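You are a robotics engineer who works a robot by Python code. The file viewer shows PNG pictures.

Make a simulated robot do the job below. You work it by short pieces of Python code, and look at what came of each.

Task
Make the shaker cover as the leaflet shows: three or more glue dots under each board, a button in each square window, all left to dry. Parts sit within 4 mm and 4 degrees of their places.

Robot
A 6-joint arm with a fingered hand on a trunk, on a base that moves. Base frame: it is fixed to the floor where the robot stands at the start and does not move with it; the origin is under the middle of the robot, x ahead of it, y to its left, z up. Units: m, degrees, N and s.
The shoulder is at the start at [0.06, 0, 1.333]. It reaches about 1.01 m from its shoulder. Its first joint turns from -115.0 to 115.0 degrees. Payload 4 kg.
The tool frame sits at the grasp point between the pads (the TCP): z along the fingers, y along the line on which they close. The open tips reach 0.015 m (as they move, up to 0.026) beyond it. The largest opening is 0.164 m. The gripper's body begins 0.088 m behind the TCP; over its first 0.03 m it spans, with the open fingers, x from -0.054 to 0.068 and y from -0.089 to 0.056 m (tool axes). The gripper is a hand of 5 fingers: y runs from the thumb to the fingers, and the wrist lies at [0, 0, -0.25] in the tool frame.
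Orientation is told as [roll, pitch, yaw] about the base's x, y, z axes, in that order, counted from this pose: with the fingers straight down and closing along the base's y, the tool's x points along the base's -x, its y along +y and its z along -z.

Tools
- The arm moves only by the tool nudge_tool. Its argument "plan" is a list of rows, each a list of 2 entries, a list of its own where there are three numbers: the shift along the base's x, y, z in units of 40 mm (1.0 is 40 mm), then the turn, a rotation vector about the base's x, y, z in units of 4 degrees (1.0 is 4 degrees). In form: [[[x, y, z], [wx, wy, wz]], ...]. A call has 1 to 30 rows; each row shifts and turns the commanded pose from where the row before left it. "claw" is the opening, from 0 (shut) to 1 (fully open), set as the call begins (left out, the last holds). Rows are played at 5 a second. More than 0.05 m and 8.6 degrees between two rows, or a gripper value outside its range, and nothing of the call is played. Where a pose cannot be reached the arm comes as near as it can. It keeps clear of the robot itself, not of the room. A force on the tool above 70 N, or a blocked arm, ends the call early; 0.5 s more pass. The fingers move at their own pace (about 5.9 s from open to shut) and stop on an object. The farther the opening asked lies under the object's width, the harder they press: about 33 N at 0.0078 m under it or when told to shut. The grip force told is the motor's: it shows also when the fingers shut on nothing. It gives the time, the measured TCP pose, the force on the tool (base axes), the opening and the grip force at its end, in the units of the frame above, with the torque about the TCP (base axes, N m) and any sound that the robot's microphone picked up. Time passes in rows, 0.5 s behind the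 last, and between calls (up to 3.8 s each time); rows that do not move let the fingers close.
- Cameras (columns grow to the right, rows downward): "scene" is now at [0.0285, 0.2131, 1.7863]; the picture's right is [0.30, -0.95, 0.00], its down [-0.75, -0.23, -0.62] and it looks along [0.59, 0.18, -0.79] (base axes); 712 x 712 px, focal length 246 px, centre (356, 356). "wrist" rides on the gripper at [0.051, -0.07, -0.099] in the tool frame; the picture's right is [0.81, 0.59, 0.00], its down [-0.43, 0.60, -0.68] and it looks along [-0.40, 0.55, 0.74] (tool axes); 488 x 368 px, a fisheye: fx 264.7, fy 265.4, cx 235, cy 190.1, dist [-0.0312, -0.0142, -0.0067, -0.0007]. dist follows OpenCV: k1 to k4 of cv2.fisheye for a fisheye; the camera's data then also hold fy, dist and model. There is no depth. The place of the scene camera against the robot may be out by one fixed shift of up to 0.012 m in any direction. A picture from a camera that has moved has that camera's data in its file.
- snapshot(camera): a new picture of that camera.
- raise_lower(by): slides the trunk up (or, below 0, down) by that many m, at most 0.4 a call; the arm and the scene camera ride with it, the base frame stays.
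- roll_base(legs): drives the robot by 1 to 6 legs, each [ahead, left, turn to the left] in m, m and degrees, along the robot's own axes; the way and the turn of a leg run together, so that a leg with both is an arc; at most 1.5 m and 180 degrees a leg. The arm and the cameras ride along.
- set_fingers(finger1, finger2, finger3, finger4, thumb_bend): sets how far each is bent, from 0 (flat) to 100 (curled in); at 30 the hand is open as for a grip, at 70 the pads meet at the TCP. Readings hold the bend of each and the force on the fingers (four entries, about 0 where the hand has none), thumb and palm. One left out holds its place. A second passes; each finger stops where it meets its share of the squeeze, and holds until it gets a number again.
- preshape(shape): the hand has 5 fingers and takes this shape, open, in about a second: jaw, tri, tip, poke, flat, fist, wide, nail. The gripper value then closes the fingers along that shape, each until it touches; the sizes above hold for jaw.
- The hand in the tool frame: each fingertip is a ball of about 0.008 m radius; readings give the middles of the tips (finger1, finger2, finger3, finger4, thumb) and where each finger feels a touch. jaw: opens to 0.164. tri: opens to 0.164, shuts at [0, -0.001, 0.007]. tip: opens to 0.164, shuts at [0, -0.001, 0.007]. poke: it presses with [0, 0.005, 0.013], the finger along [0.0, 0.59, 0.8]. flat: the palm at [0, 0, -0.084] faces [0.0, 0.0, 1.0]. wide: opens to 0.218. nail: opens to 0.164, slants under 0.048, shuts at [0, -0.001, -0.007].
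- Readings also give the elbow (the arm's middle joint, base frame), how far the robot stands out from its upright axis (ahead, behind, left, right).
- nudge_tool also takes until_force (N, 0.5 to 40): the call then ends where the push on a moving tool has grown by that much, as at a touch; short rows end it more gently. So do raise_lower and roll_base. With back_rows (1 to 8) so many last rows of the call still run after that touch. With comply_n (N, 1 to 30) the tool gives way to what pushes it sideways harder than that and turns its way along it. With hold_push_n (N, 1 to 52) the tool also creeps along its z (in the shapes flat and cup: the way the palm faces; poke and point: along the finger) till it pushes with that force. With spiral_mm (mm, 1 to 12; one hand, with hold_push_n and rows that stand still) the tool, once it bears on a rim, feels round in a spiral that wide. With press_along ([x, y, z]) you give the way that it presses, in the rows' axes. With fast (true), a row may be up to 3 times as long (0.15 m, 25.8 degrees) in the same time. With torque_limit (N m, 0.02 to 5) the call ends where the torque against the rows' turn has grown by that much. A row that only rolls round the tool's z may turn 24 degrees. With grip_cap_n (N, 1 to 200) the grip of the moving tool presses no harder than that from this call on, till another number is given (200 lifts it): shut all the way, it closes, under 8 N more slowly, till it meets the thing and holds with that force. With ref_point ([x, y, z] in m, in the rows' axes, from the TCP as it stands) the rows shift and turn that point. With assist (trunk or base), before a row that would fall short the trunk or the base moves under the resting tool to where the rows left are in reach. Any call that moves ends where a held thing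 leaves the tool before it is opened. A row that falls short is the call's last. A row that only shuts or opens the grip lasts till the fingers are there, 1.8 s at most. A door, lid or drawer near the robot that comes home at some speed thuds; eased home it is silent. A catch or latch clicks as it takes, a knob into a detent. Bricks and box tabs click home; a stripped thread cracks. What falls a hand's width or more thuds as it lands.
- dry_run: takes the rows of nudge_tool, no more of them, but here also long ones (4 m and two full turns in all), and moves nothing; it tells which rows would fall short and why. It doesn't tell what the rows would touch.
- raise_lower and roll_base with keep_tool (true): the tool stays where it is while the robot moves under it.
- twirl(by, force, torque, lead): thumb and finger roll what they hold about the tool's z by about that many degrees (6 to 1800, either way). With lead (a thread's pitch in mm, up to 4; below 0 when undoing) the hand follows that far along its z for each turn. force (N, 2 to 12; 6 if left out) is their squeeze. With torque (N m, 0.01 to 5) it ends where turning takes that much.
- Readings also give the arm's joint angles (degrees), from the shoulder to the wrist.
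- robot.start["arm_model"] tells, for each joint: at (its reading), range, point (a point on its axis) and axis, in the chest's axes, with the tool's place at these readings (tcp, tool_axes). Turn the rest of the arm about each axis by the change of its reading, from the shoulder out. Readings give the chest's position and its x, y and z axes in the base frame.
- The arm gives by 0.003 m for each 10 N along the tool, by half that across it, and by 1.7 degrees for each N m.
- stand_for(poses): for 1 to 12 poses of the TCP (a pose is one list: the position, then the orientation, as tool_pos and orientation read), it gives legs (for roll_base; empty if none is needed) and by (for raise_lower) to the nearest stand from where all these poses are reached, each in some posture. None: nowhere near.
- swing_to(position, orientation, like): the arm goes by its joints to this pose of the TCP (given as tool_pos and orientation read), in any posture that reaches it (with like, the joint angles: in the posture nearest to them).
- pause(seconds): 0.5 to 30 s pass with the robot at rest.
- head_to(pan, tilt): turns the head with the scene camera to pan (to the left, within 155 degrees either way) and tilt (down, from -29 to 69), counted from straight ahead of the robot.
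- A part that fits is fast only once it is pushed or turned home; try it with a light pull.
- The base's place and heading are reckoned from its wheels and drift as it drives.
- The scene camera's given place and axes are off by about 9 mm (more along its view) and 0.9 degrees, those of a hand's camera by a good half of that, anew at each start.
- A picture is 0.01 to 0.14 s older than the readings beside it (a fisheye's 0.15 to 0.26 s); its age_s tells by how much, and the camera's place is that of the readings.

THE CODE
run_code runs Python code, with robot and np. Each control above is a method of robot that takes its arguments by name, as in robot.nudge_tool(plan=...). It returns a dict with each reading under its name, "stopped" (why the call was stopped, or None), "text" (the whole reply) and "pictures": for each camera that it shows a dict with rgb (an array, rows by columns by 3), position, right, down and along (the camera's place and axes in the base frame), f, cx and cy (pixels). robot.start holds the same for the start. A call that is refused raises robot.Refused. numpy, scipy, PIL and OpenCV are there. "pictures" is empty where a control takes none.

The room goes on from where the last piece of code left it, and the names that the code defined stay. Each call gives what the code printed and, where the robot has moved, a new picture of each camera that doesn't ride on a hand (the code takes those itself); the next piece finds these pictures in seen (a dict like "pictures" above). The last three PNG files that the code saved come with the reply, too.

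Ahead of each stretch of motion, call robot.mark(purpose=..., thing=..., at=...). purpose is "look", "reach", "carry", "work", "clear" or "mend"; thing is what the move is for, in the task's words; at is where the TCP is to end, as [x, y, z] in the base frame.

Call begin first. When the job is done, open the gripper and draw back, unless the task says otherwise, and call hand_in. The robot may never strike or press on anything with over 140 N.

Request:
begin()

```text
The code runs in /workdir/runs/start0.
clock: 0.0
tool_pos: [0.4927, -0.1226, 1.1621]
orientation: [0.1, 0.1, 0.0]
wrist_force: [0.5, 0.0, 0.2]
wrist_torque: [0.0, 0.02, -0.01]
opening: 0.1642
gripper_force: 0.0
shape: jaw
bend: [30.0, 30.0, 30.0, 30.0, 30.0]
finger forces: [0.0, 0.0, 0.0, 0.0, 0.0, 0.1]
fingertips: [[0.0846, -0.0282, 0.0067], [0.0532, 0.0732, 0.0071], [-0.0532, 0.0733, 0.0072], [-0.0847, -0.0286, 0.0076], [-0.0002, -0.0897, 0.0071]]
joint angles: [16.0, 15.0, 0.0, 118.7, 0.0, 46.3, -106.0]
elbow: [0.1847, -0.034, 1.6651]
trunk travel left (down, up): [-0.861, 0.129]
robot x, y, heading: [-0.0024, -0.0022, 0.2]
stands out: [0.589, 0.308, 0.308, 0.308]
chest position: [0.002, 0.0006, 1.3329]
chest axes: [[1.0, 0.0, -0.0011], [0.0, 1.0, -0.0004], [0.0011, 0.0004, 1.0]]
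head pan, tilt: [17.3, 51.9]
at 0 s; pictures: scene
```

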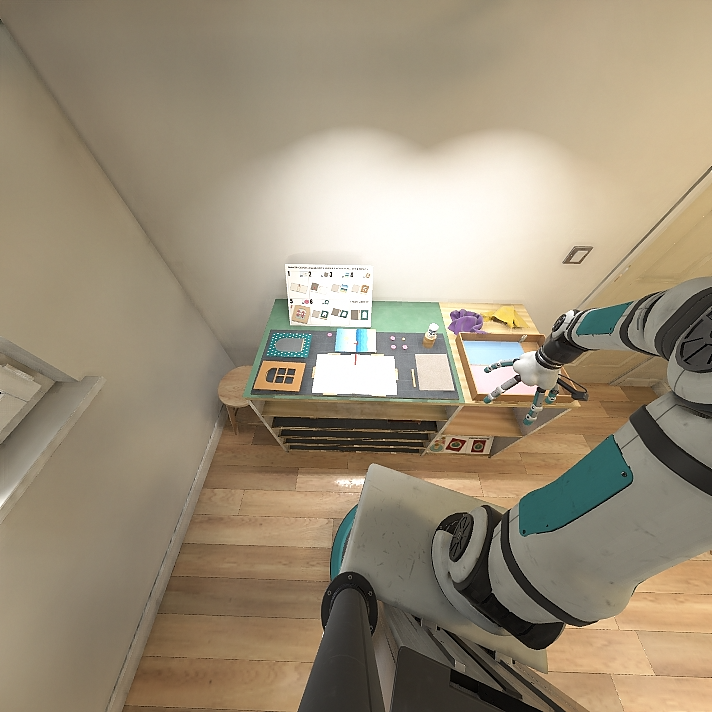

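```python
from PIL import Image
import cv2, json
s=robot.start
for k,v in s.items():
    if k not in('pictures','text'): print(k, v)
p=s['pictures']['scene']
print({k:v for k,v in p.items() if k!='rgb'})
im=Image.fromarray(p['rgb'])
im.crop((235,245,495,425)).resize((1560,1080),Image.LANCZOS).save('a.png')
w=robot.snapshot(camera='wrist')
pw=w['pictures']['wrist']
print({k:v for k,v in pw.items() if k!='rgb'})
Image.fromarray(pw['rgb']).resize((976,736),Image.LANCZOS).save('w.png')
```

```text
stopped None
clock 0.0
tool_pos [0.4927, -0.1226, 1.1621]
orientation [0.1, 0.1, 0.0]
wrist_force [0.5, 0.0, 0.2]
wrist_torque [0.0, 0.02, -0.01]
opening 0.1642
gripper_force 0.0
shape jaw
bend [30.0, 30.0, 30.0, 30.0, 30.0]
finger forces [0.0, 0.0, 0.0, 0.0, 0.0, 0.1]
fingertips [[0.0846, -0.0282, 0.0067], [0.0532, 0.0732, 0.0071], [-0.0532, 0.0733, 0.0072], [-0.0847, -0.0286, 0.0076], [-0.0002, -0.0897, 0.0071]]
joint angles [16.0, 15.0, 0.0, 118.7, 0.0, 46.3, -106.0]
elbow [0.1847, -0.034, 1.6651]
trunk travel left (down, up) [-0.861, 0.129]
robot x, y, heading [-0.0024, -0.0022, 0.2]
stands out [0.589, 0.308, 0.308, 0.308]
chest position [0.002, 0.0006, 1.3329]
chest axes [[1.0, 0.0, -0.0011], [0.0, 1.0, -0.0004], [0.0011, 0.0004, 1.0]]
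head pan, tilt [17.3, 51.9]
arm_model {'at': [15.96, 15.0, 0.0, 118.67, -0.01, 46.32, -105.95], 'range': [[-112.0, 112.0], [-18.0, 155.0], [0.0, 0.0], [2.0, 147.0], [-164.0, 164.0], [-81.0, 81.0], [-172.0, 172.0]], 'point': [[0.0586, -0.0005, -0.0996], [0.0585, -0.0006, 0.0004], [0.0847, -0.0082, 0.1026], [0.1821, -0.0362, 0.3312], [0.298, -0.0693, 0.2701], [0.4894, -0.1239, 0.0805], [0.4894, -0.1238, 0.0105]], 'axis': [[0.0011, 0.0004, -1.0], [0.275, 0.9615, 0.0007], [0.0, 0.0, 0.0], [0.275, 0.9615, 0.0007], [0.6962, -0.1986, -0.6898], [0.2749, 0.9615, 0.0007], [0.0012, 0.0004, -1.0]], 'slides': [False, False, False, False, False, False, False], 'tcp': [0.4897, -0.1238, -0.1695], 'tool_axes': [[-1.0, 0.0, -0.0012], [0.0, 1.0, 0.0004], [0.0012, 0.0004, -1.0]]}
{'position': array([0.0285, 0.2131, 1.7863]), 'right': array([ 2.973e-01, -9.548e-01,  1.000e-04]), 'down': array([-0.7517, -0.2341, -0.6165]), 'along': array([ 0.5887,  0.1832, -0.7873]), 'f': 246.3, 'cx': 356.0, 'cy': 356.0, 'age_s': 0.025}
{'position': array([ 0.4416, -0.1927,  1.2602]), 'right': array([-0.8088,  0.5881,  0.0014]), 'down': array([0.4339, 0.595 , 0.6765]), 'along': array([ 0.397 ,  0.5478, -0.7364]), 'f': 264.7, 'cx': 235.0, 'cy': 190.1, 'fy': 265.4, 'dist': array([-0.0312, -0.0142, -0.0067, -0.0007]), 'model': 'fisheye', 'age_s': 0.237}
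at 0 s; pictures: a.png, w.png
```

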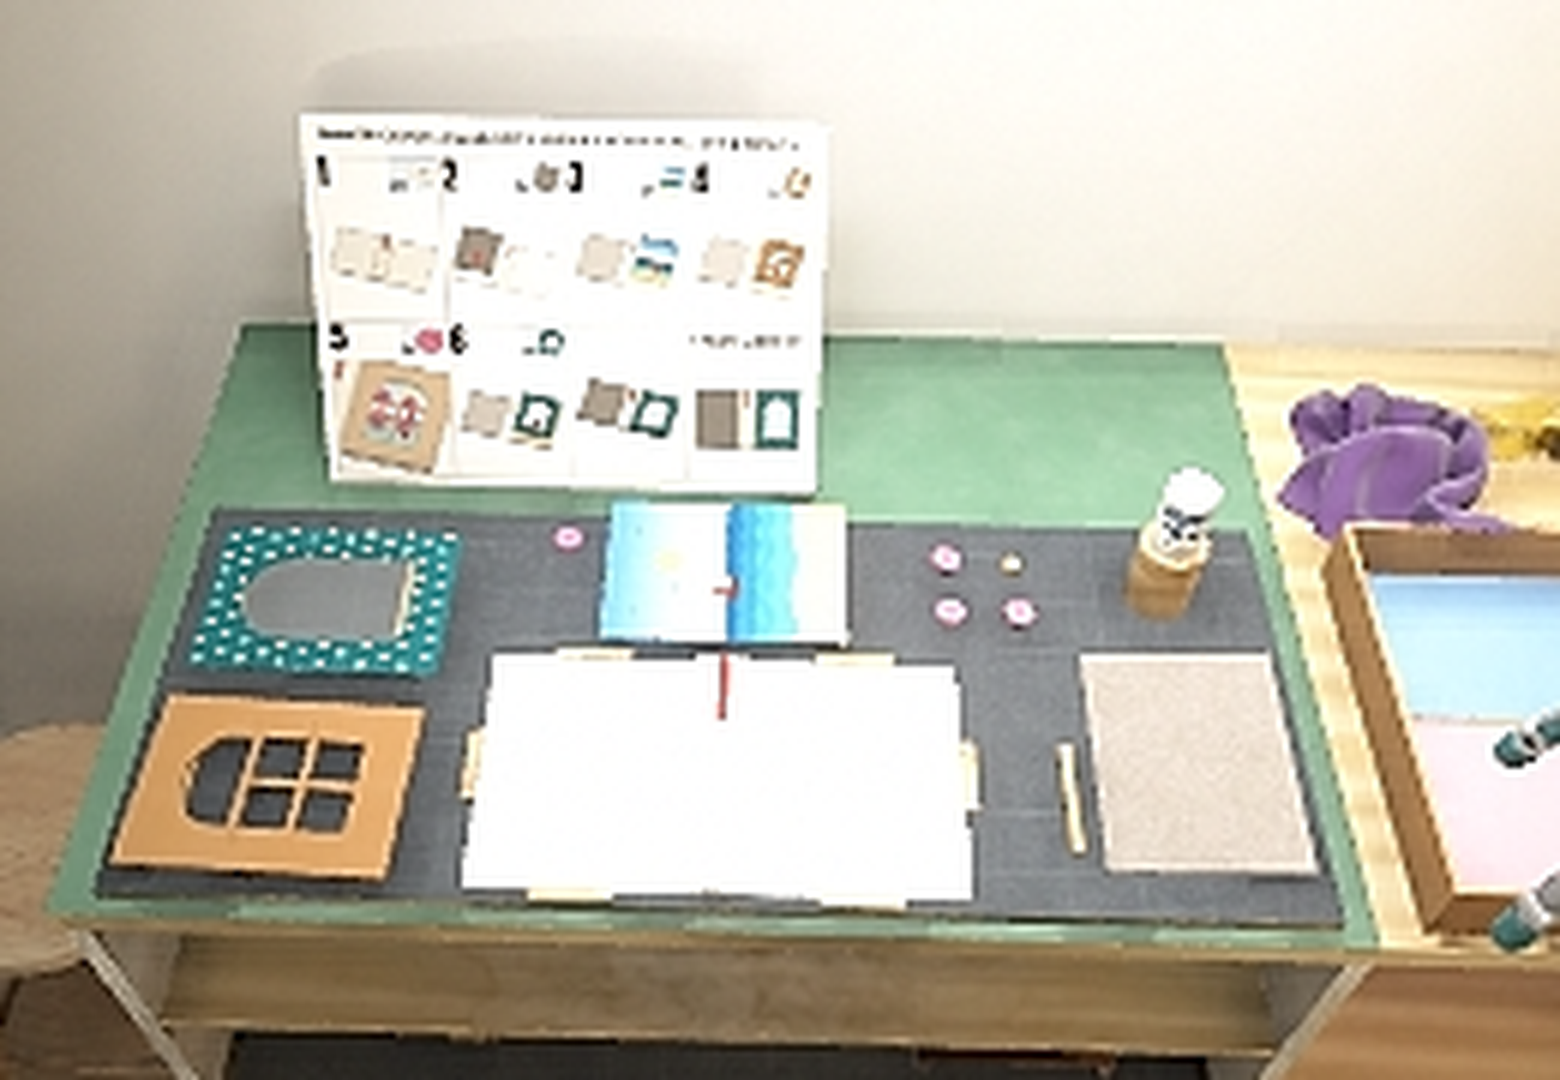

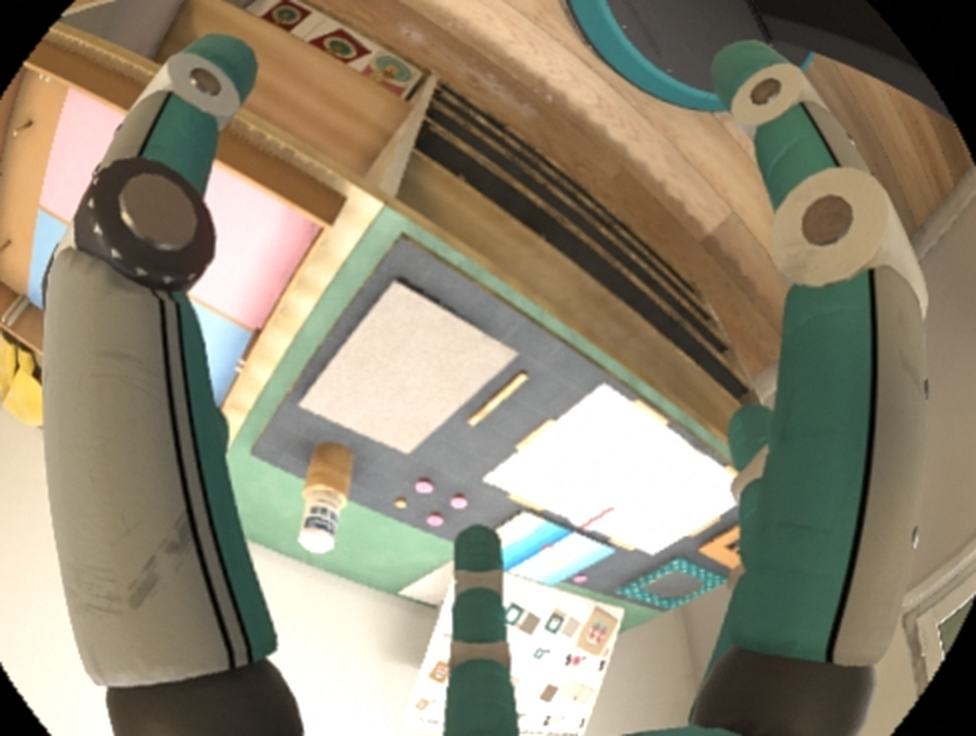

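```python
from scipy.spatial.transform import Rotation as Rot
def ray(p,u,v):
    if p.get('model')=='fisheye':
        K=np.array([[p['f'],0,p['cx']],[0,p['fy'],p['cy']],[0,0,1.]])
        x,y=cv2.fisheye.undistortPoints(np.array([[[u,v]]],float),K,np.array(p['dist'],float))[0,0]
    else:
        x,y=(u-p['cx'])/p['f'],(v-p['cy'])/p['f']
    d=np.array(p['along'])+x*np.array(p['right'])+y*np.array(p['down'])
    return np.array(p['position'],float), d/np.linalg.norm(d)
def onz(p,u,v,z):
    o,d=ray(p,u,v); return o+d*(z-o[2])/d[2]
def proj(p,P):
    P=np.atleast_2d(np.array(P,float))-p['position']
    X=P@p['right'];Y=P@p['down'];Z=P@p['along']
    if p.get('model')=='fisheye':
        r=np.hypot(X,Y);th=np.arctan2(r,Z);k=p['dist']
        td=th*(1+k[0]*th**2+k[1]*th**4+k[2]*th**6+k[3]*th**8)
        sc=td/np.maximum(r,1e-9)
        uv=np.stack([p['cx']+p['f']*X*sc,p['cy']+p['fy']*Y*sc],1)
        uv[th>1.35]=-1000
        return uv
    return np.stack([p['cx']+p['f']*X/Z,p['cy']+p['f']*Y/Z],1)
def tri(*rs):
    A=np.zeros((3,3));b=np.zeros(3)
    for o,d in rs:
        M=np.eye(3)-np.outer(d,d);A+=M;b+=M@o
    X=np.linalg.solve(A,b)
    return X,[float(np.linalg.norm(np.cross(X-o,d))) for o,d in rs]
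S0=p;W0=pw
c=lambda x,y:(235+x/6-.5,245+y/6-.5)
for n,a,b in [('g1',(1081,655),(409,452)),('g2',(1270,655),(299,404)),('g3',(1318,873),(396,281)),('g4',(1106,869),(518,353)),('b1',(945,557),(435,519)),('b2',(950,610),(459,501)),('b3',(1018,610),(424,486)),('b4',(568,538),(580,579)),('bottle',(1193,490),(317,540)),('mat',(1342,922),(402,235)),('mat2',(1250,533),(251,454))]:
    X,e=tri(ray(S0,*c(*a)),ray(W0,b[0]/2-.5,b[1]/2-.5));print(n,X.round(4),np.round(e,4))
def ortho(p,x0,x1,y0,y1,z,res=0.001,interp=cv2.INTER_CUBIC):
    # top view; up = +x, left=+y
    xs=np.arange(x1,x0,-res);ys=np.arange(y1,y0,-res)
    X,Y=np.meshgrid(xs,ys,indexing='ij')
    uv=proj(p,np.stack([X.ravel(),Y.ravel(),np.full(X.size,z)],1)).astype(np.float32)
    return cv2.remap(p['rgb'],uv[:,0].reshape(X.shape),uv[:,1].reshape(X.shape),interp)
```

```text
g1 [0.8036 0.1636 0.8571] [0.0134 0.0134]
g2 [0.8456 0.0217 0.8629] [0.0115 0.0115]
g3 [ 0.6492 -0.0299  0.8682] [0.0121 0.0121]
g4 [0.613  0.1122 0.8576] [0.0137 0.0137]
b1 [0.8653 0.2894 0.8662] [0.0143 0.0143]
b2 [0.8098 0.2727 0.8664] [0.014 0.014]
b3 [0.8273 0.2205 0.8651] [0.014 0.014]
b4 [0.7895 0.5947 0.8691] [0.0144 0.0144]
bottle [0.8911 0.1164 0.9762] [0.0113 0.0113]
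mat [ 0.6239 -0.0547  0.8512] [0.0139 0.0139]
mat2 [0.9876 0.0484 0.8519] [0.0116 0.0116]
at 0 s; pictures: none, as the robot has not moved
```

```python
o=ortho(S0,0.25,1.25,-0.3,1.1,0.86,0.001)
Image.fromarray(o).save('a.png')
for n,a in dict(fl=(48,912),fr=(1380,948),bl=(243,325),br=(1224,345),matfl=(97,897),matfr=(1342,922),matbl=(213,508),matbr=(1250,533),cov1=(493,655),cov2=(960,668),cov3=(972,900),cov4=(462,888),lf1=(333,482),lf2=(816,494)).items():
    print(n,onz(S0,*c(*a),0.86).round(3))
ims=[robot.snapshot(camera='scene')['pictures']['scene']['rgb'].astype(float) for i in range(4)]
print([np.abs(ims[0]-i).mean() for i in ims])
m=np.mean(ims,0).astype(np.uint8)
Image.fromarray(m).crop((280,258,380,333)).resize((1400,1050),Image.BICUBIC).save('b.png')
```

```text
fl [0.37  0.823 0.86 ]
fr [ 0.621 -0.076  0.86 ]
bl [0.987 1.007 0.86 ]
br [1.24  0.092 0.86 ]
matfl [0.391 0.796 0.86 ]
matfr [ 0.634 -0.049  0.86 ]
matbl [0.758 0.91  0.86 ]
matbr [0.996 0.046 0.86 ]
cov1 [0.678 0.614 0.86 ]
cov2 [0.777 0.253 0.86 ]
cov3 [0.574 0.202 0.86 ]
cov4 [0.475 0.552 0.86 ]
lf1 [0.817 0.825 0.86 ]
lf2 [0.93  0.414 0.86 ]
[np.float64(0.0), np.float64(0.7975903978874721), np.float64(0.7974279867861802), np.float64(0.7963055748432437)]
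at 0 s; pictures: a.png, b.png
```

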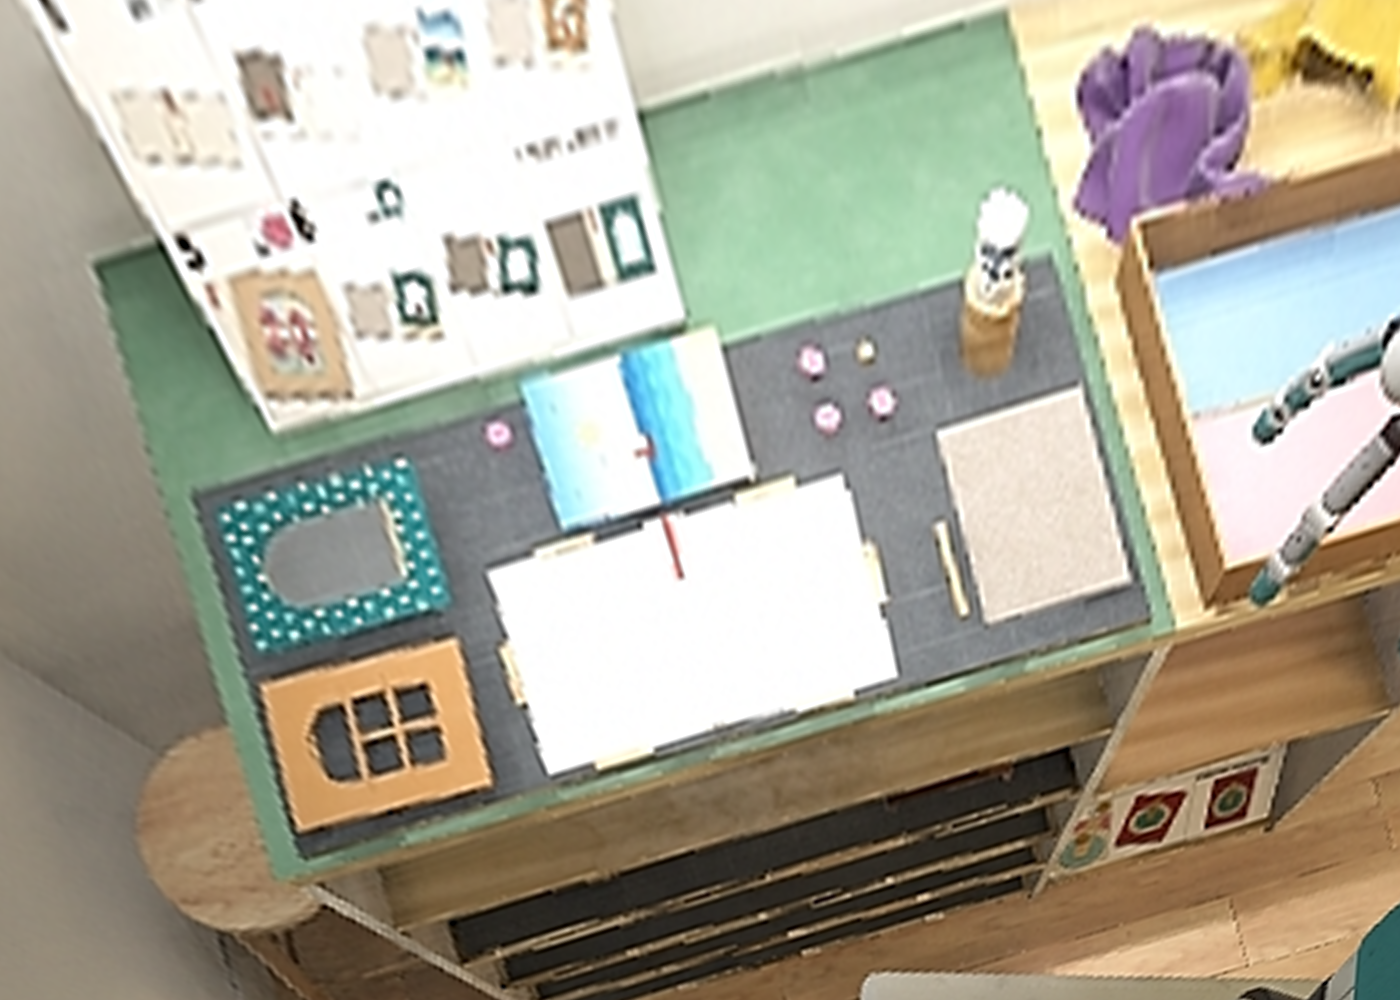

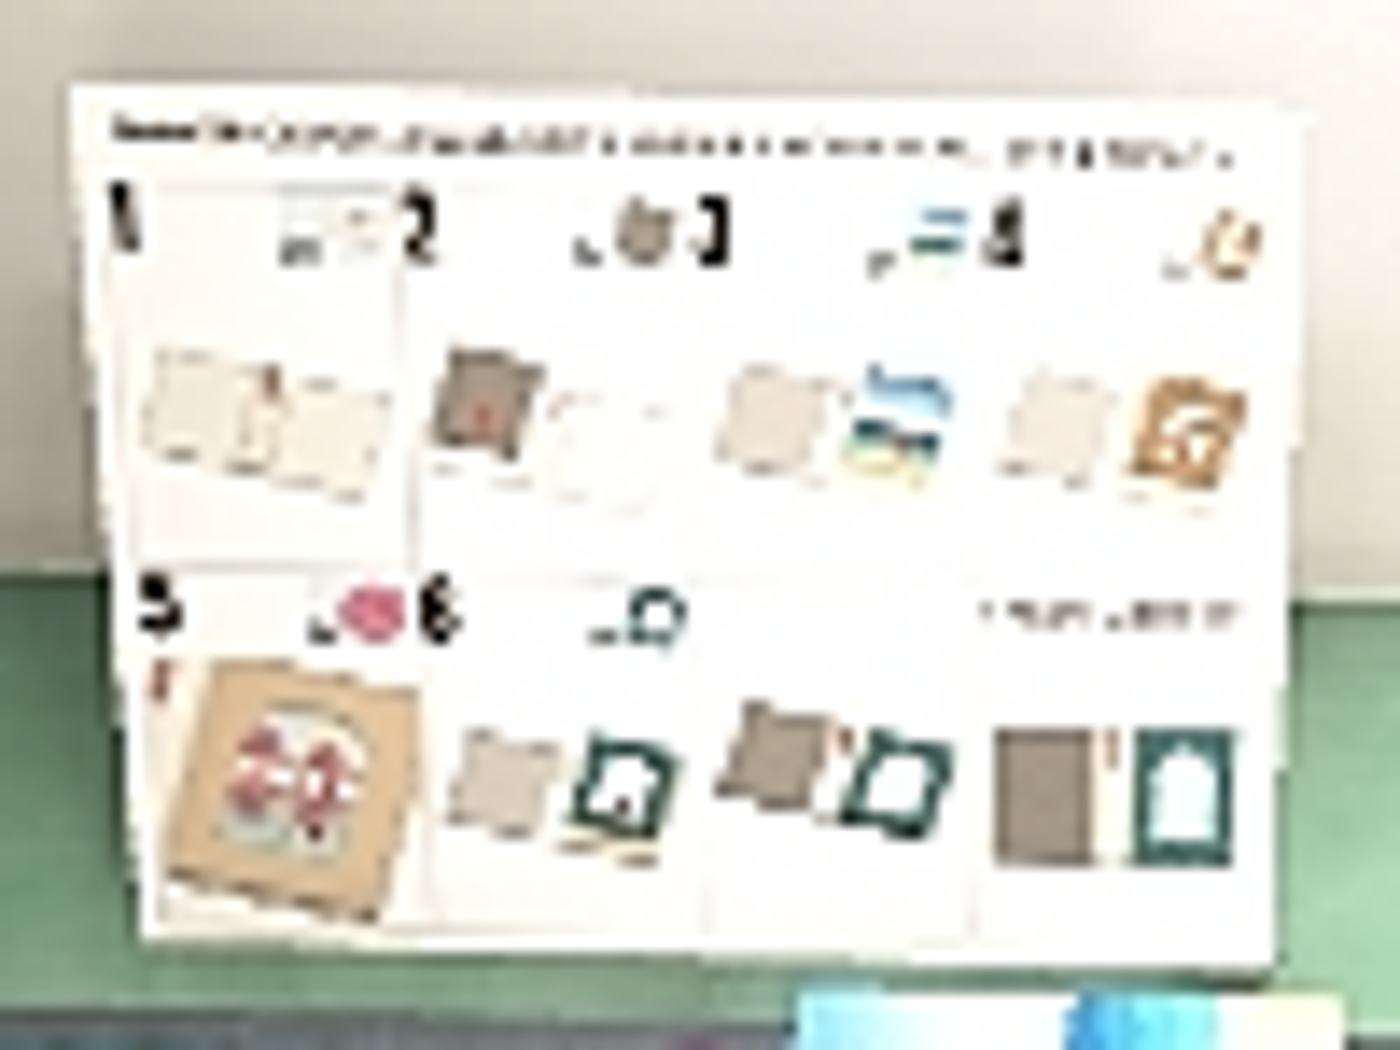

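```python
AM=s['arm_model']
def fk(q):
    R=np.eye(3);t=np.zeros(3);pts=[]
    for i in range(7):
        a=np.array(AM['axis'][i]);p0=np.array(AM['point'][i])
        pts.append(R@p0+t)
        if np.linalg.norm(a)<.5: continue
        Ri=Rot.from_rotvec(a/np.linalg.norm(a)*np.radians(q[i]-AM['at'][i])).as_matrix()
        t=t+R@(p0-Ri@p0);R=R@Ri
    return R@np.array(AM['tcp'])+t, R@np.array(AM['tool_axes']).T, np.array(pts)
# reach envelope with the tool straight down
res=[]
for j2 in np.arange(-18,130,1.):
    for j4 in np.arange(2,147.1,1.):
        j6=180-j2-j4
        if abs(j6)>79: continue
        P,_,_=fk([0,j2,0,j4,0,j6,0]);res.append((P[0]-0.0586,P[2]))
res=np.array(res)
for dz in np.arange(-0.55,0.0,0.05):
    m=abs(res[:,1]-dz)<0.005;print(round(dz,2),res[m,0].min().round(3),res[m,0].max().round(3))
poses=[[0.89,0.116,0.96,0,0,15],[0.89,0.116,1.05,0,0,15],[0.695,0.767,0.87,0,0,105],[0.515,0.72,0.87,0,0,105],[0.745,0.065,0.87,0,0,15]]
print(robot.stand_for(poses=poses)['text'])
for a in [(288,451),(420,453),(490,457)]: print(onz(S0,*a,0.0))
```

```text
-0.55 -0.089 0.701
-0.5 0.146 0.72
-0.45 0.211 0.736
-0.4 0.252 0.746
-0.35 0.276 0.755
-0.3 0.289 0.759
-0.25 0.294 0.757
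-0.2 0.29 0.749
-0.15 0.276 0.732
-0.1 0.281 0.706
-0.05 0.306 0.669
legs: [[0.15, 0.3, 0.0]]
by: -0.1
[0.40607648 0.83433501 0.        ]
[ 0.66998323 -0.05932878  0.        ]
[ 0.78797837 -0.5293067   0.        ]
at 0 s; pictures: scene
```

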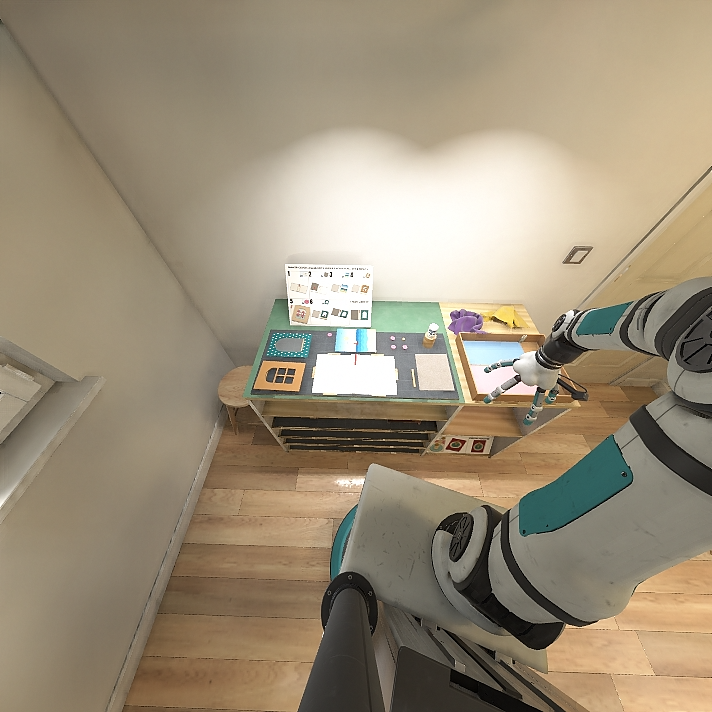

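```python
robot.mark(purpose='reach',thing='craft table with the leaflet and the parts',at=[0.65,0.28,1.04])
r=robot.roll_base(legs=[[0.176,0.242,15.6]])
print(r['text'])
S1=robot.snapshot(camera='scene')['pictures']['scene'];W1=robot.snapshot(camera='wrist')['pictures']['wrist'];R1=r
r=robot.raise_lower(by=-0.11)
print(r['text'])
S2=robot.snapshot(camera='scene')['pictures']['scene'];W2=robot.snapshot(camera='wrist')['pictures']['wrist'];R2=r
Image.fromarray(W1['rgb']).resize((976,736),Image.LANCZOS).save('w1.png')
Image.fromarray(W2['rgb']).resize((976,736),Image.LANCZOS).save('w2.png')
```

```text
clock: 2.4
tool_pos: [0.6497, 0.2763, 1.1622]
orientation: [-0.1, 0.3, 15.6]
wrist_force: [-0.2, -0.2, -0.4]
wrist_torque: [0.0, 0.0, 0.04]
opening: 0.1642
gripper_force: 0.0
shape: jaw
bend: [30.0, 30.0, 30.0, 30.0, 30.0]
finger forces: [0.1, 0.0, 0.0, 0.1, 0.0, 0.0]
fingertips: [[0.0846, -0.0282, 0.0067], [0.0532, 0.0732, 0.0071], [-0.0532, 0.0733, 0.0072], [-0.0847, -0.0286, 0.0076], [-0.0002, -0.0897, 0.0071]]
joint angles: [15.9, 15.0, 0.0, 118.6, -0.1, 46.4, -105.8]
elbow: [0.3288, 0.2753, 1.6615]
trunk travel left (down, up): [-0.861, 0.129]
robot x, y, heading: [0.1399, 0.2609, 15.6]
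stands out: [0.589, 0.325, 0.308, 0.308]
chest position: [0.1439, 0.2637, 1.3331]
chest axes: [[0.9634, 0.268, -0.0014], [-0.268, 0.9634, -0.0008], [0.0011, 0.0011, 1.0]]
head pan, tilt: [17.3, 51.9]
clock: 4.3
tool_pos: [0.6492, 0.276, 1.0525]
orientation: [-0.1, 0.2, 15.5]
wrist_force: [-1.0, -0.2, 0.5]
wrist_torque: [0.01, -0.01, -0.01]
opening: 0.1642
gripper_force: 0.0
shape: jaw
bend: [30.0, 30.0, 30.0, 30.0, 30.0]
finger forces: [0.0, 0.1, 0.1, 0.1, 0.0, 0.0]
fingertips: [[0.0846, -0.0282, 0.0067], [0.0532, 0.0732, 0.0071], [-0.0532, 0.0733, 0.0072], [-0.0847, -0.0286, 0.0076], [-0.0002, -0.0897, 0.0071]]
joint angles: [15.9, 15.0, 0.0, 118.6, -0.1, 46.4, -105.9]
elbow: [0.3306, 0.2794, 1.5523]
trunk travel left (down, up): [-0.751, 0.239]
robot x, y, heading: [0.1399, 0.2609, 15.6]
stands out: [0.589, 0.325, 0.308, 0.308]
chest position: [0.1425, 0.2637, 1.2224]
chest axes: [[0.9635, 0.2679, -0.0011], [-0.2679, 0.9635, -0.0004], [0.0009, 0.0007, 1.0]]
head pan, tilt: [17.3, 51.9]
at 4 s; pictures: scene, w1.png, w2.png
```

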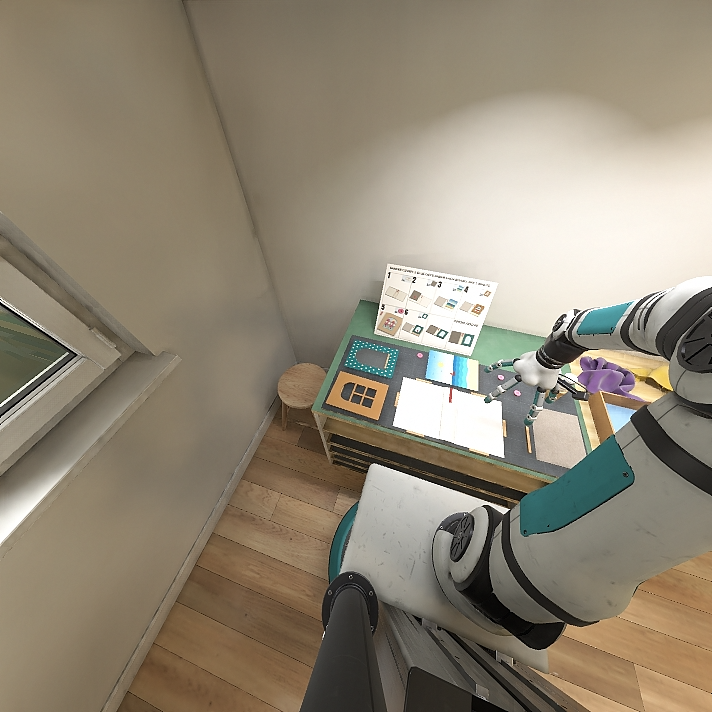

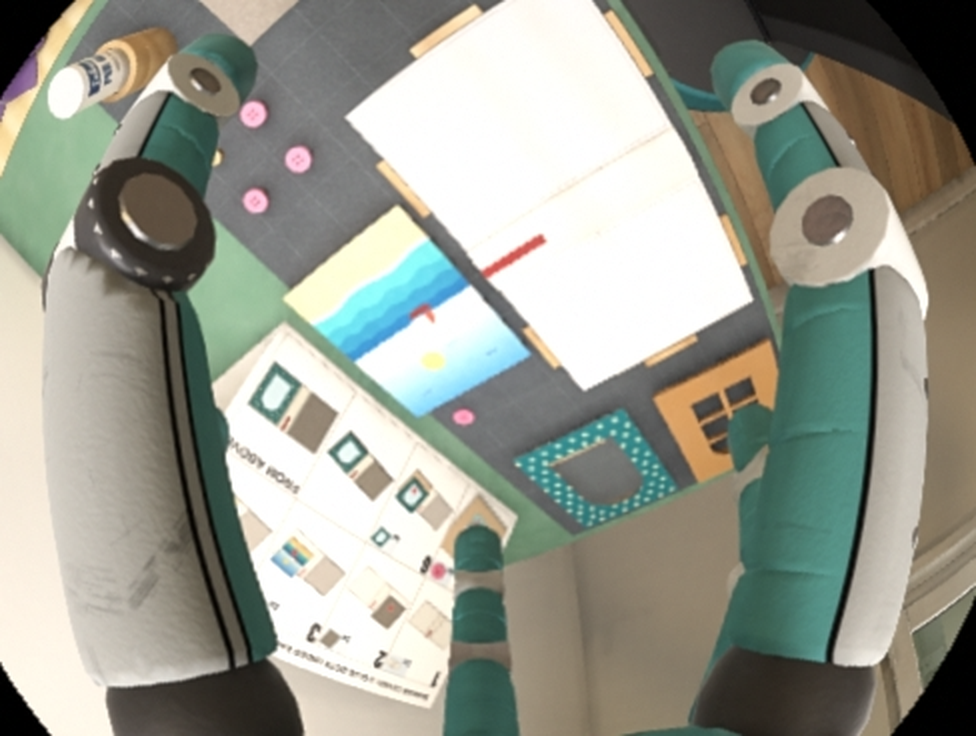

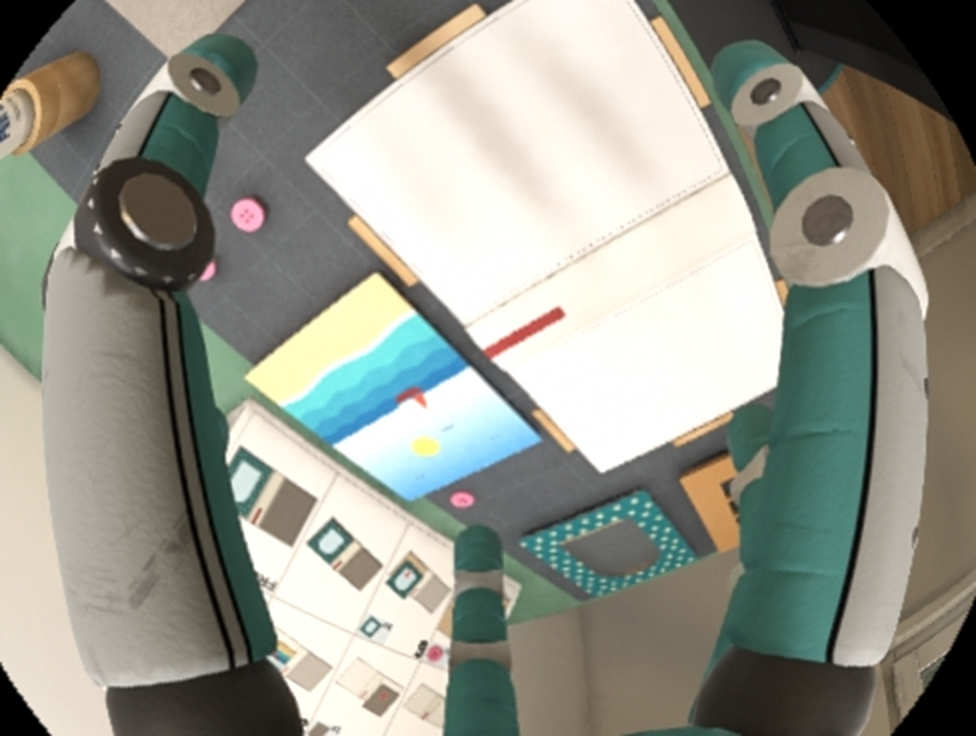

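```python
def view(p,target,fov=40,size=1000,up=(0,0,1),asp=1.0,rgb=None):
    o=np.array(p['position']);a=np.array(target,float)-o;a/=np.linalg.norm(a)
    rt=np.cross(a,up);rt/=np.linalg.norm(rt);dn=np.cross(a,rt)
    f=size/2/np.tan(np.radians(fov/2));H=int(size*asp)
    U,V=np.meshgrid(np.arange(size)-size/2,np.arange(H)-H/2)
    P=o+a+U.ravel()[:,None]/f*rt+V.ravel()[:,None]/f*dn
    uv=proj(p,P).astype(np.float32)
    return cv2.remap(p['rgb'] if rgb is None else rgb,uv[:,0].reshape(U.shape),uv[:,1].reshape(U.shape),cv2.INTER_CUBIC)
def snap(cam,n=4):
    ps=[robot.snapshot(camera=cam)['pictures'][cam] for i in range(n)]
    q=dict(ps[-1]);q['rgb']=np.mean([x['rgb'].astype(float) for x in ps],0).round().astype(np.uint8);return q
def save(a,n,sc=1):
    im=Image.fromarray(a)
    if sc!=1: im=im.resize((int(im.width*sc),int(im.height*sc)),Image.BICUBIC)
    im.save(n)
S2=snap('scene');W2=snap('wrist')
save(S2['rgb'][255:480,305:605],'a.png',5)
save(view(W1,[0.9,0.63,0.99],65,1300,asp=0.8),'b.png')
save(view(W2,[0.9,0.63,0.97],70,1300,asp=0.8),'c.png')
```

```text
at 4 s; pictures: a.png, b.png, c.png
```

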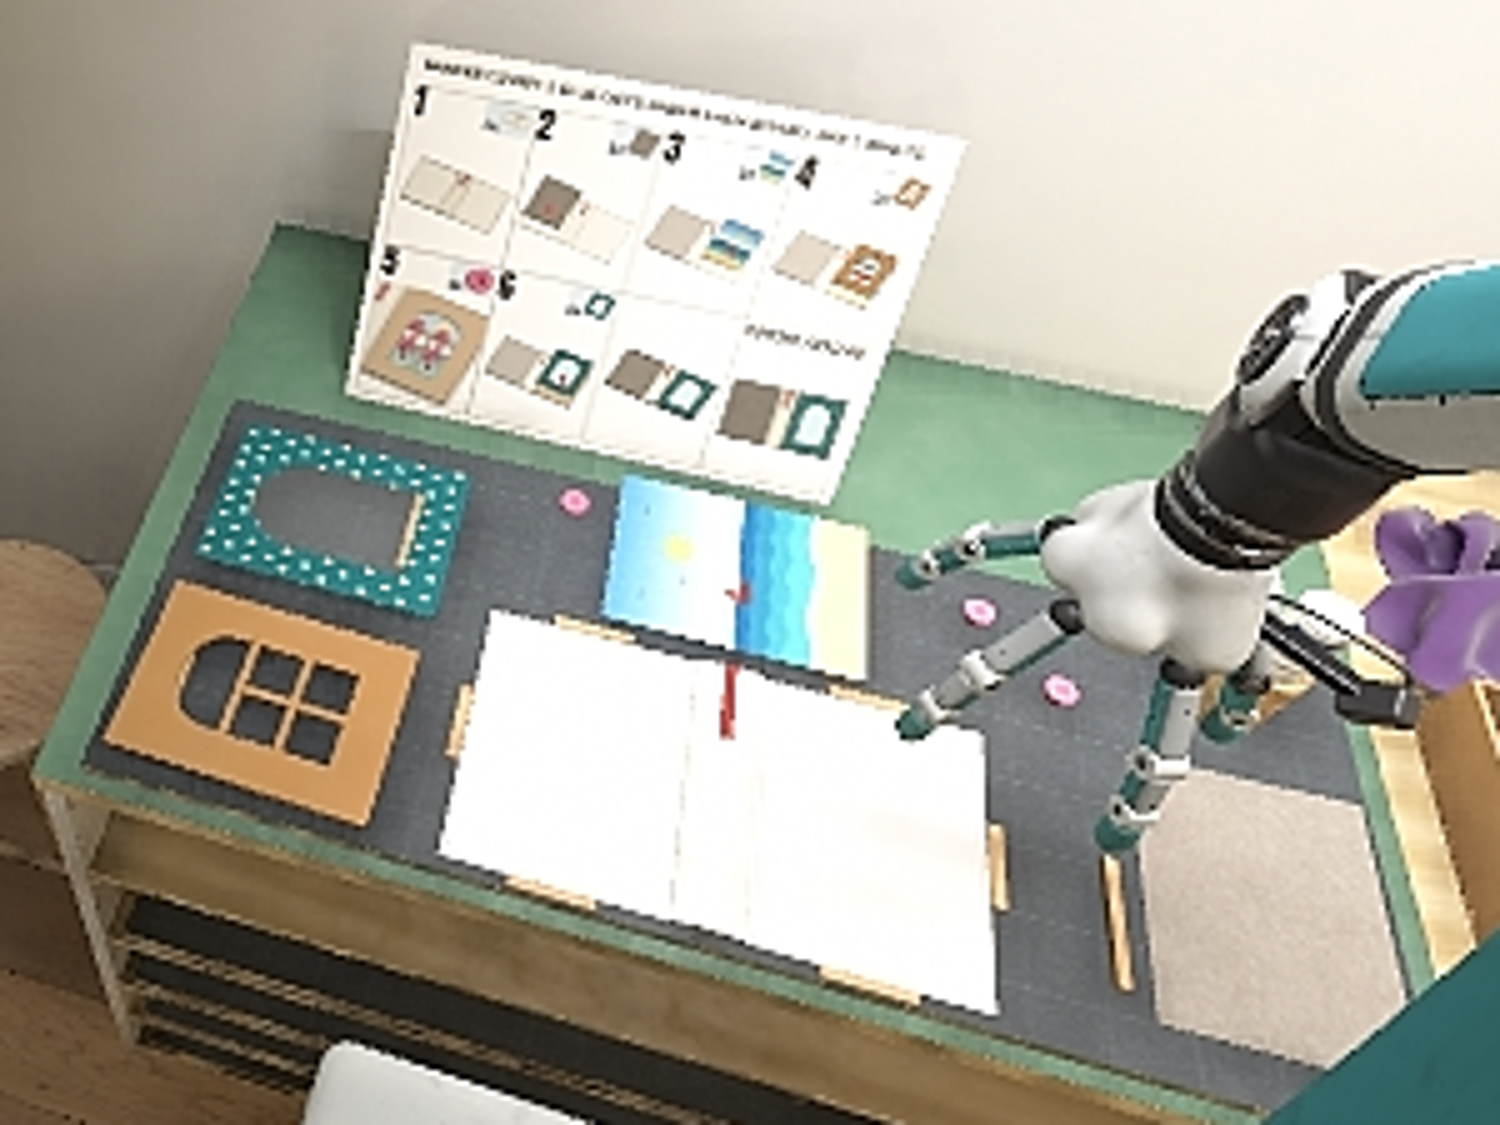

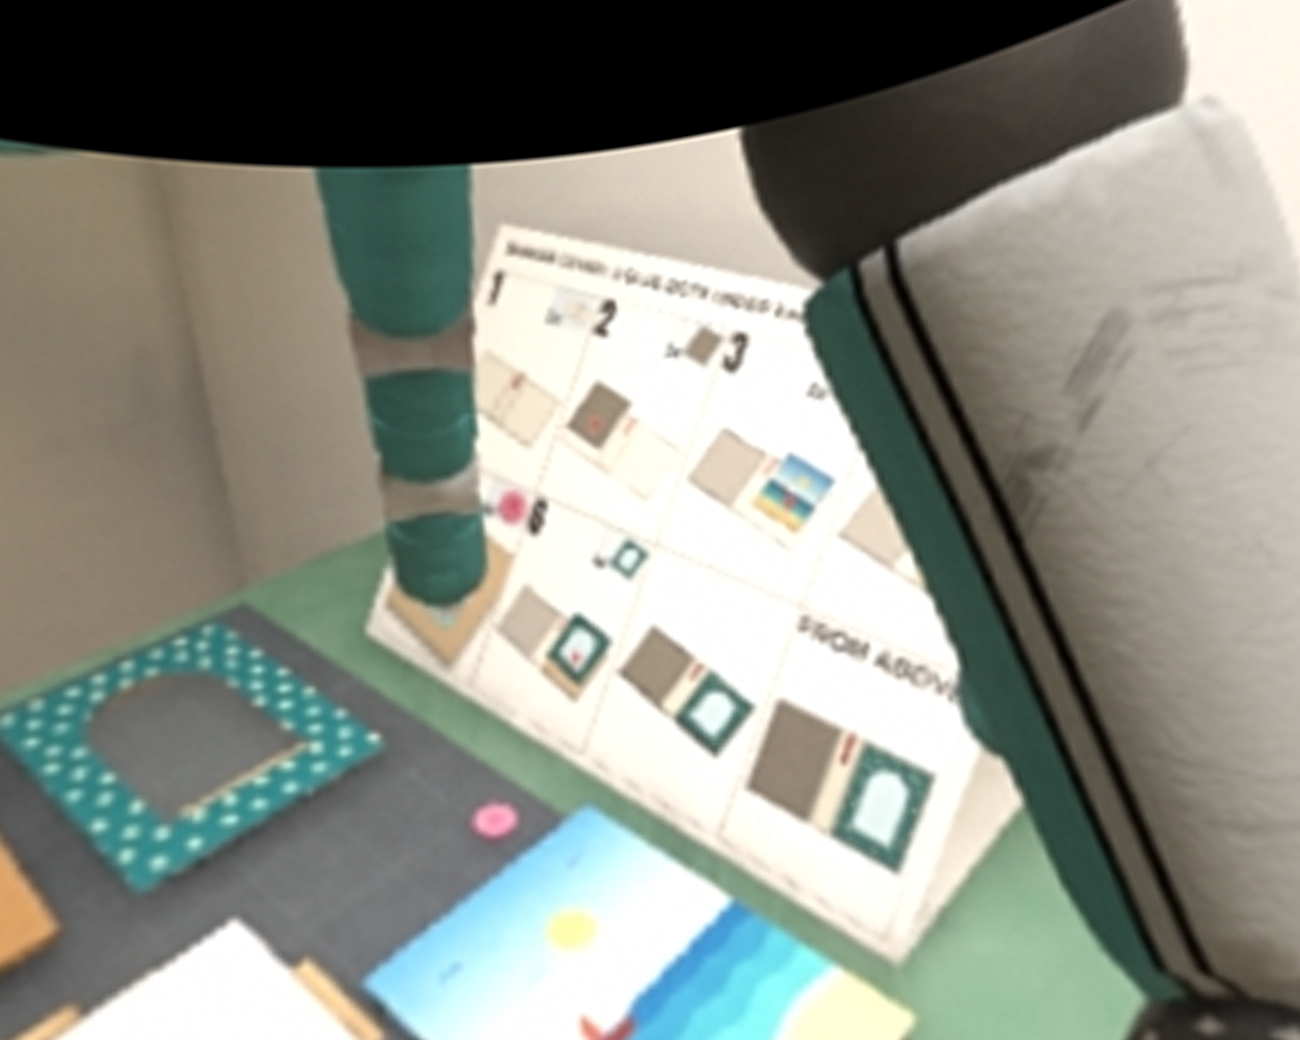

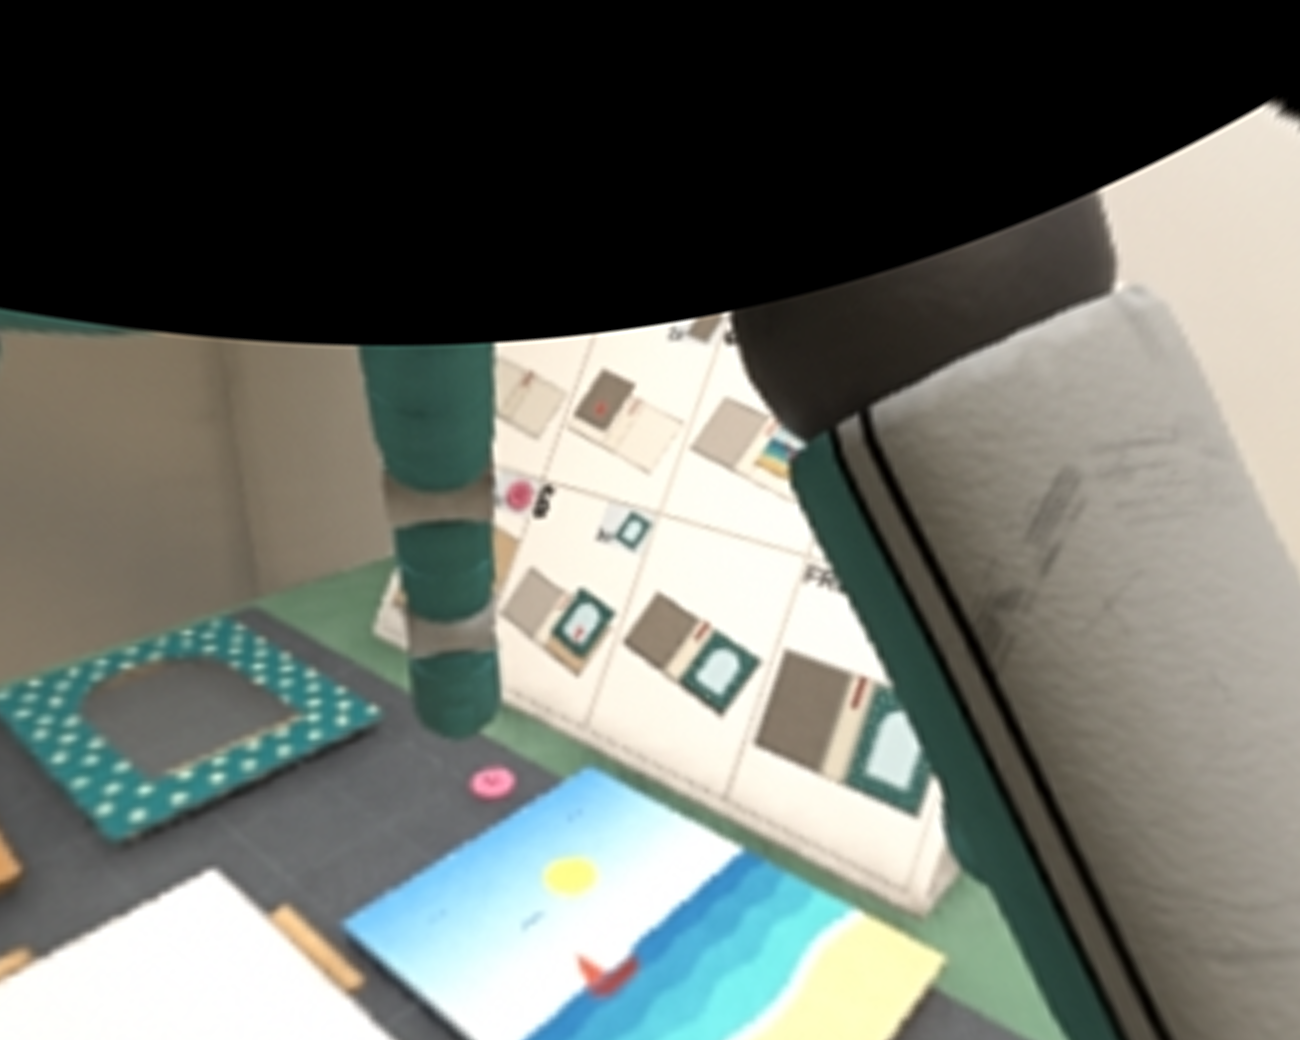

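```python
TH=15.6
RT=Rot.from_euler('z',TH,degrees=True).as_matrix();OT=np.array([0.14,0.261,0])
def T2B(P): return np.array(P,float)@RT.T+OT
def B2T(P): return (np.array(P,float)-OT)@RT
def orthoT(p,x0,x1,y0,y1,z,res=0.001,grid=0.05):
    xs=np.arange(x1,x0,-res);ys=np.arange(y1,y0,-res)
    X,Y=np.meshgrid(xs,ys,indexing='ij')
    uv=proj(p,T2B(np.stack([X.ravel(),Y.ravel(),np.full(X.size,z)],1))).astype(np.float32)
    o=cv2.remap(p['rgb'],uv[:,0].reshape(X.shape),uv[:,1].reshape(X.shape),cv2.INTER_CUBIC)
    if grid:
        for x in np.arange(np.ceil(x0/grid)*grid,x1,grid):
            r_=int(round((x1-x)/res));cv2.line(o,(0,r_),(12,r_),(255,0,0),1);cv2.putText(o,'%.2f'%x,(14,r_+4),0,.4,(255,0,0))
        for y in np.arange(np.ceil(y0/grid)*grid,y1,grid):
            c_=int(round((y1-y)/res));cv2.line(o,(c_,0),(c_,12),(255,0,0),1);cv2.putText(o,'%.2f'%y,(c_-15,24),0,.4,(255,0,0))
    return o
src=np.float32([[412,43],[970,137],[828,505],[347,393]])/5+np.float32([305,255])-.5
dst=np.float32([[0,0],[1600,0],[1600,1130],[0,1130]])
save(cv2.warpPerspective(S2['rgb'],cv2.getPerspectiveTransform(src,dst),(1600,1130),flags=cv2.INTER_CUBIC),'a.png')
save(np.vstack([orthoT(S2,0.34,0.82,-0.5,0.52,0.86,0.0007),orthoT(W1,0.34,0.82,-0.5,0.52,0.86,0.0007)]),'b.png')
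save(np.hstack([view(W0,[0.891,0.10,0.92],16,500,asp=1.6),view(W1,[0.891,0.10,0.92],20,500,asp=1.6),view(W2,[0.891,0.10,0.92],24,500,asp=1.6)]),'c.png')
```

```text
at 4 s; pictures: a.png, b.png, c.png
```

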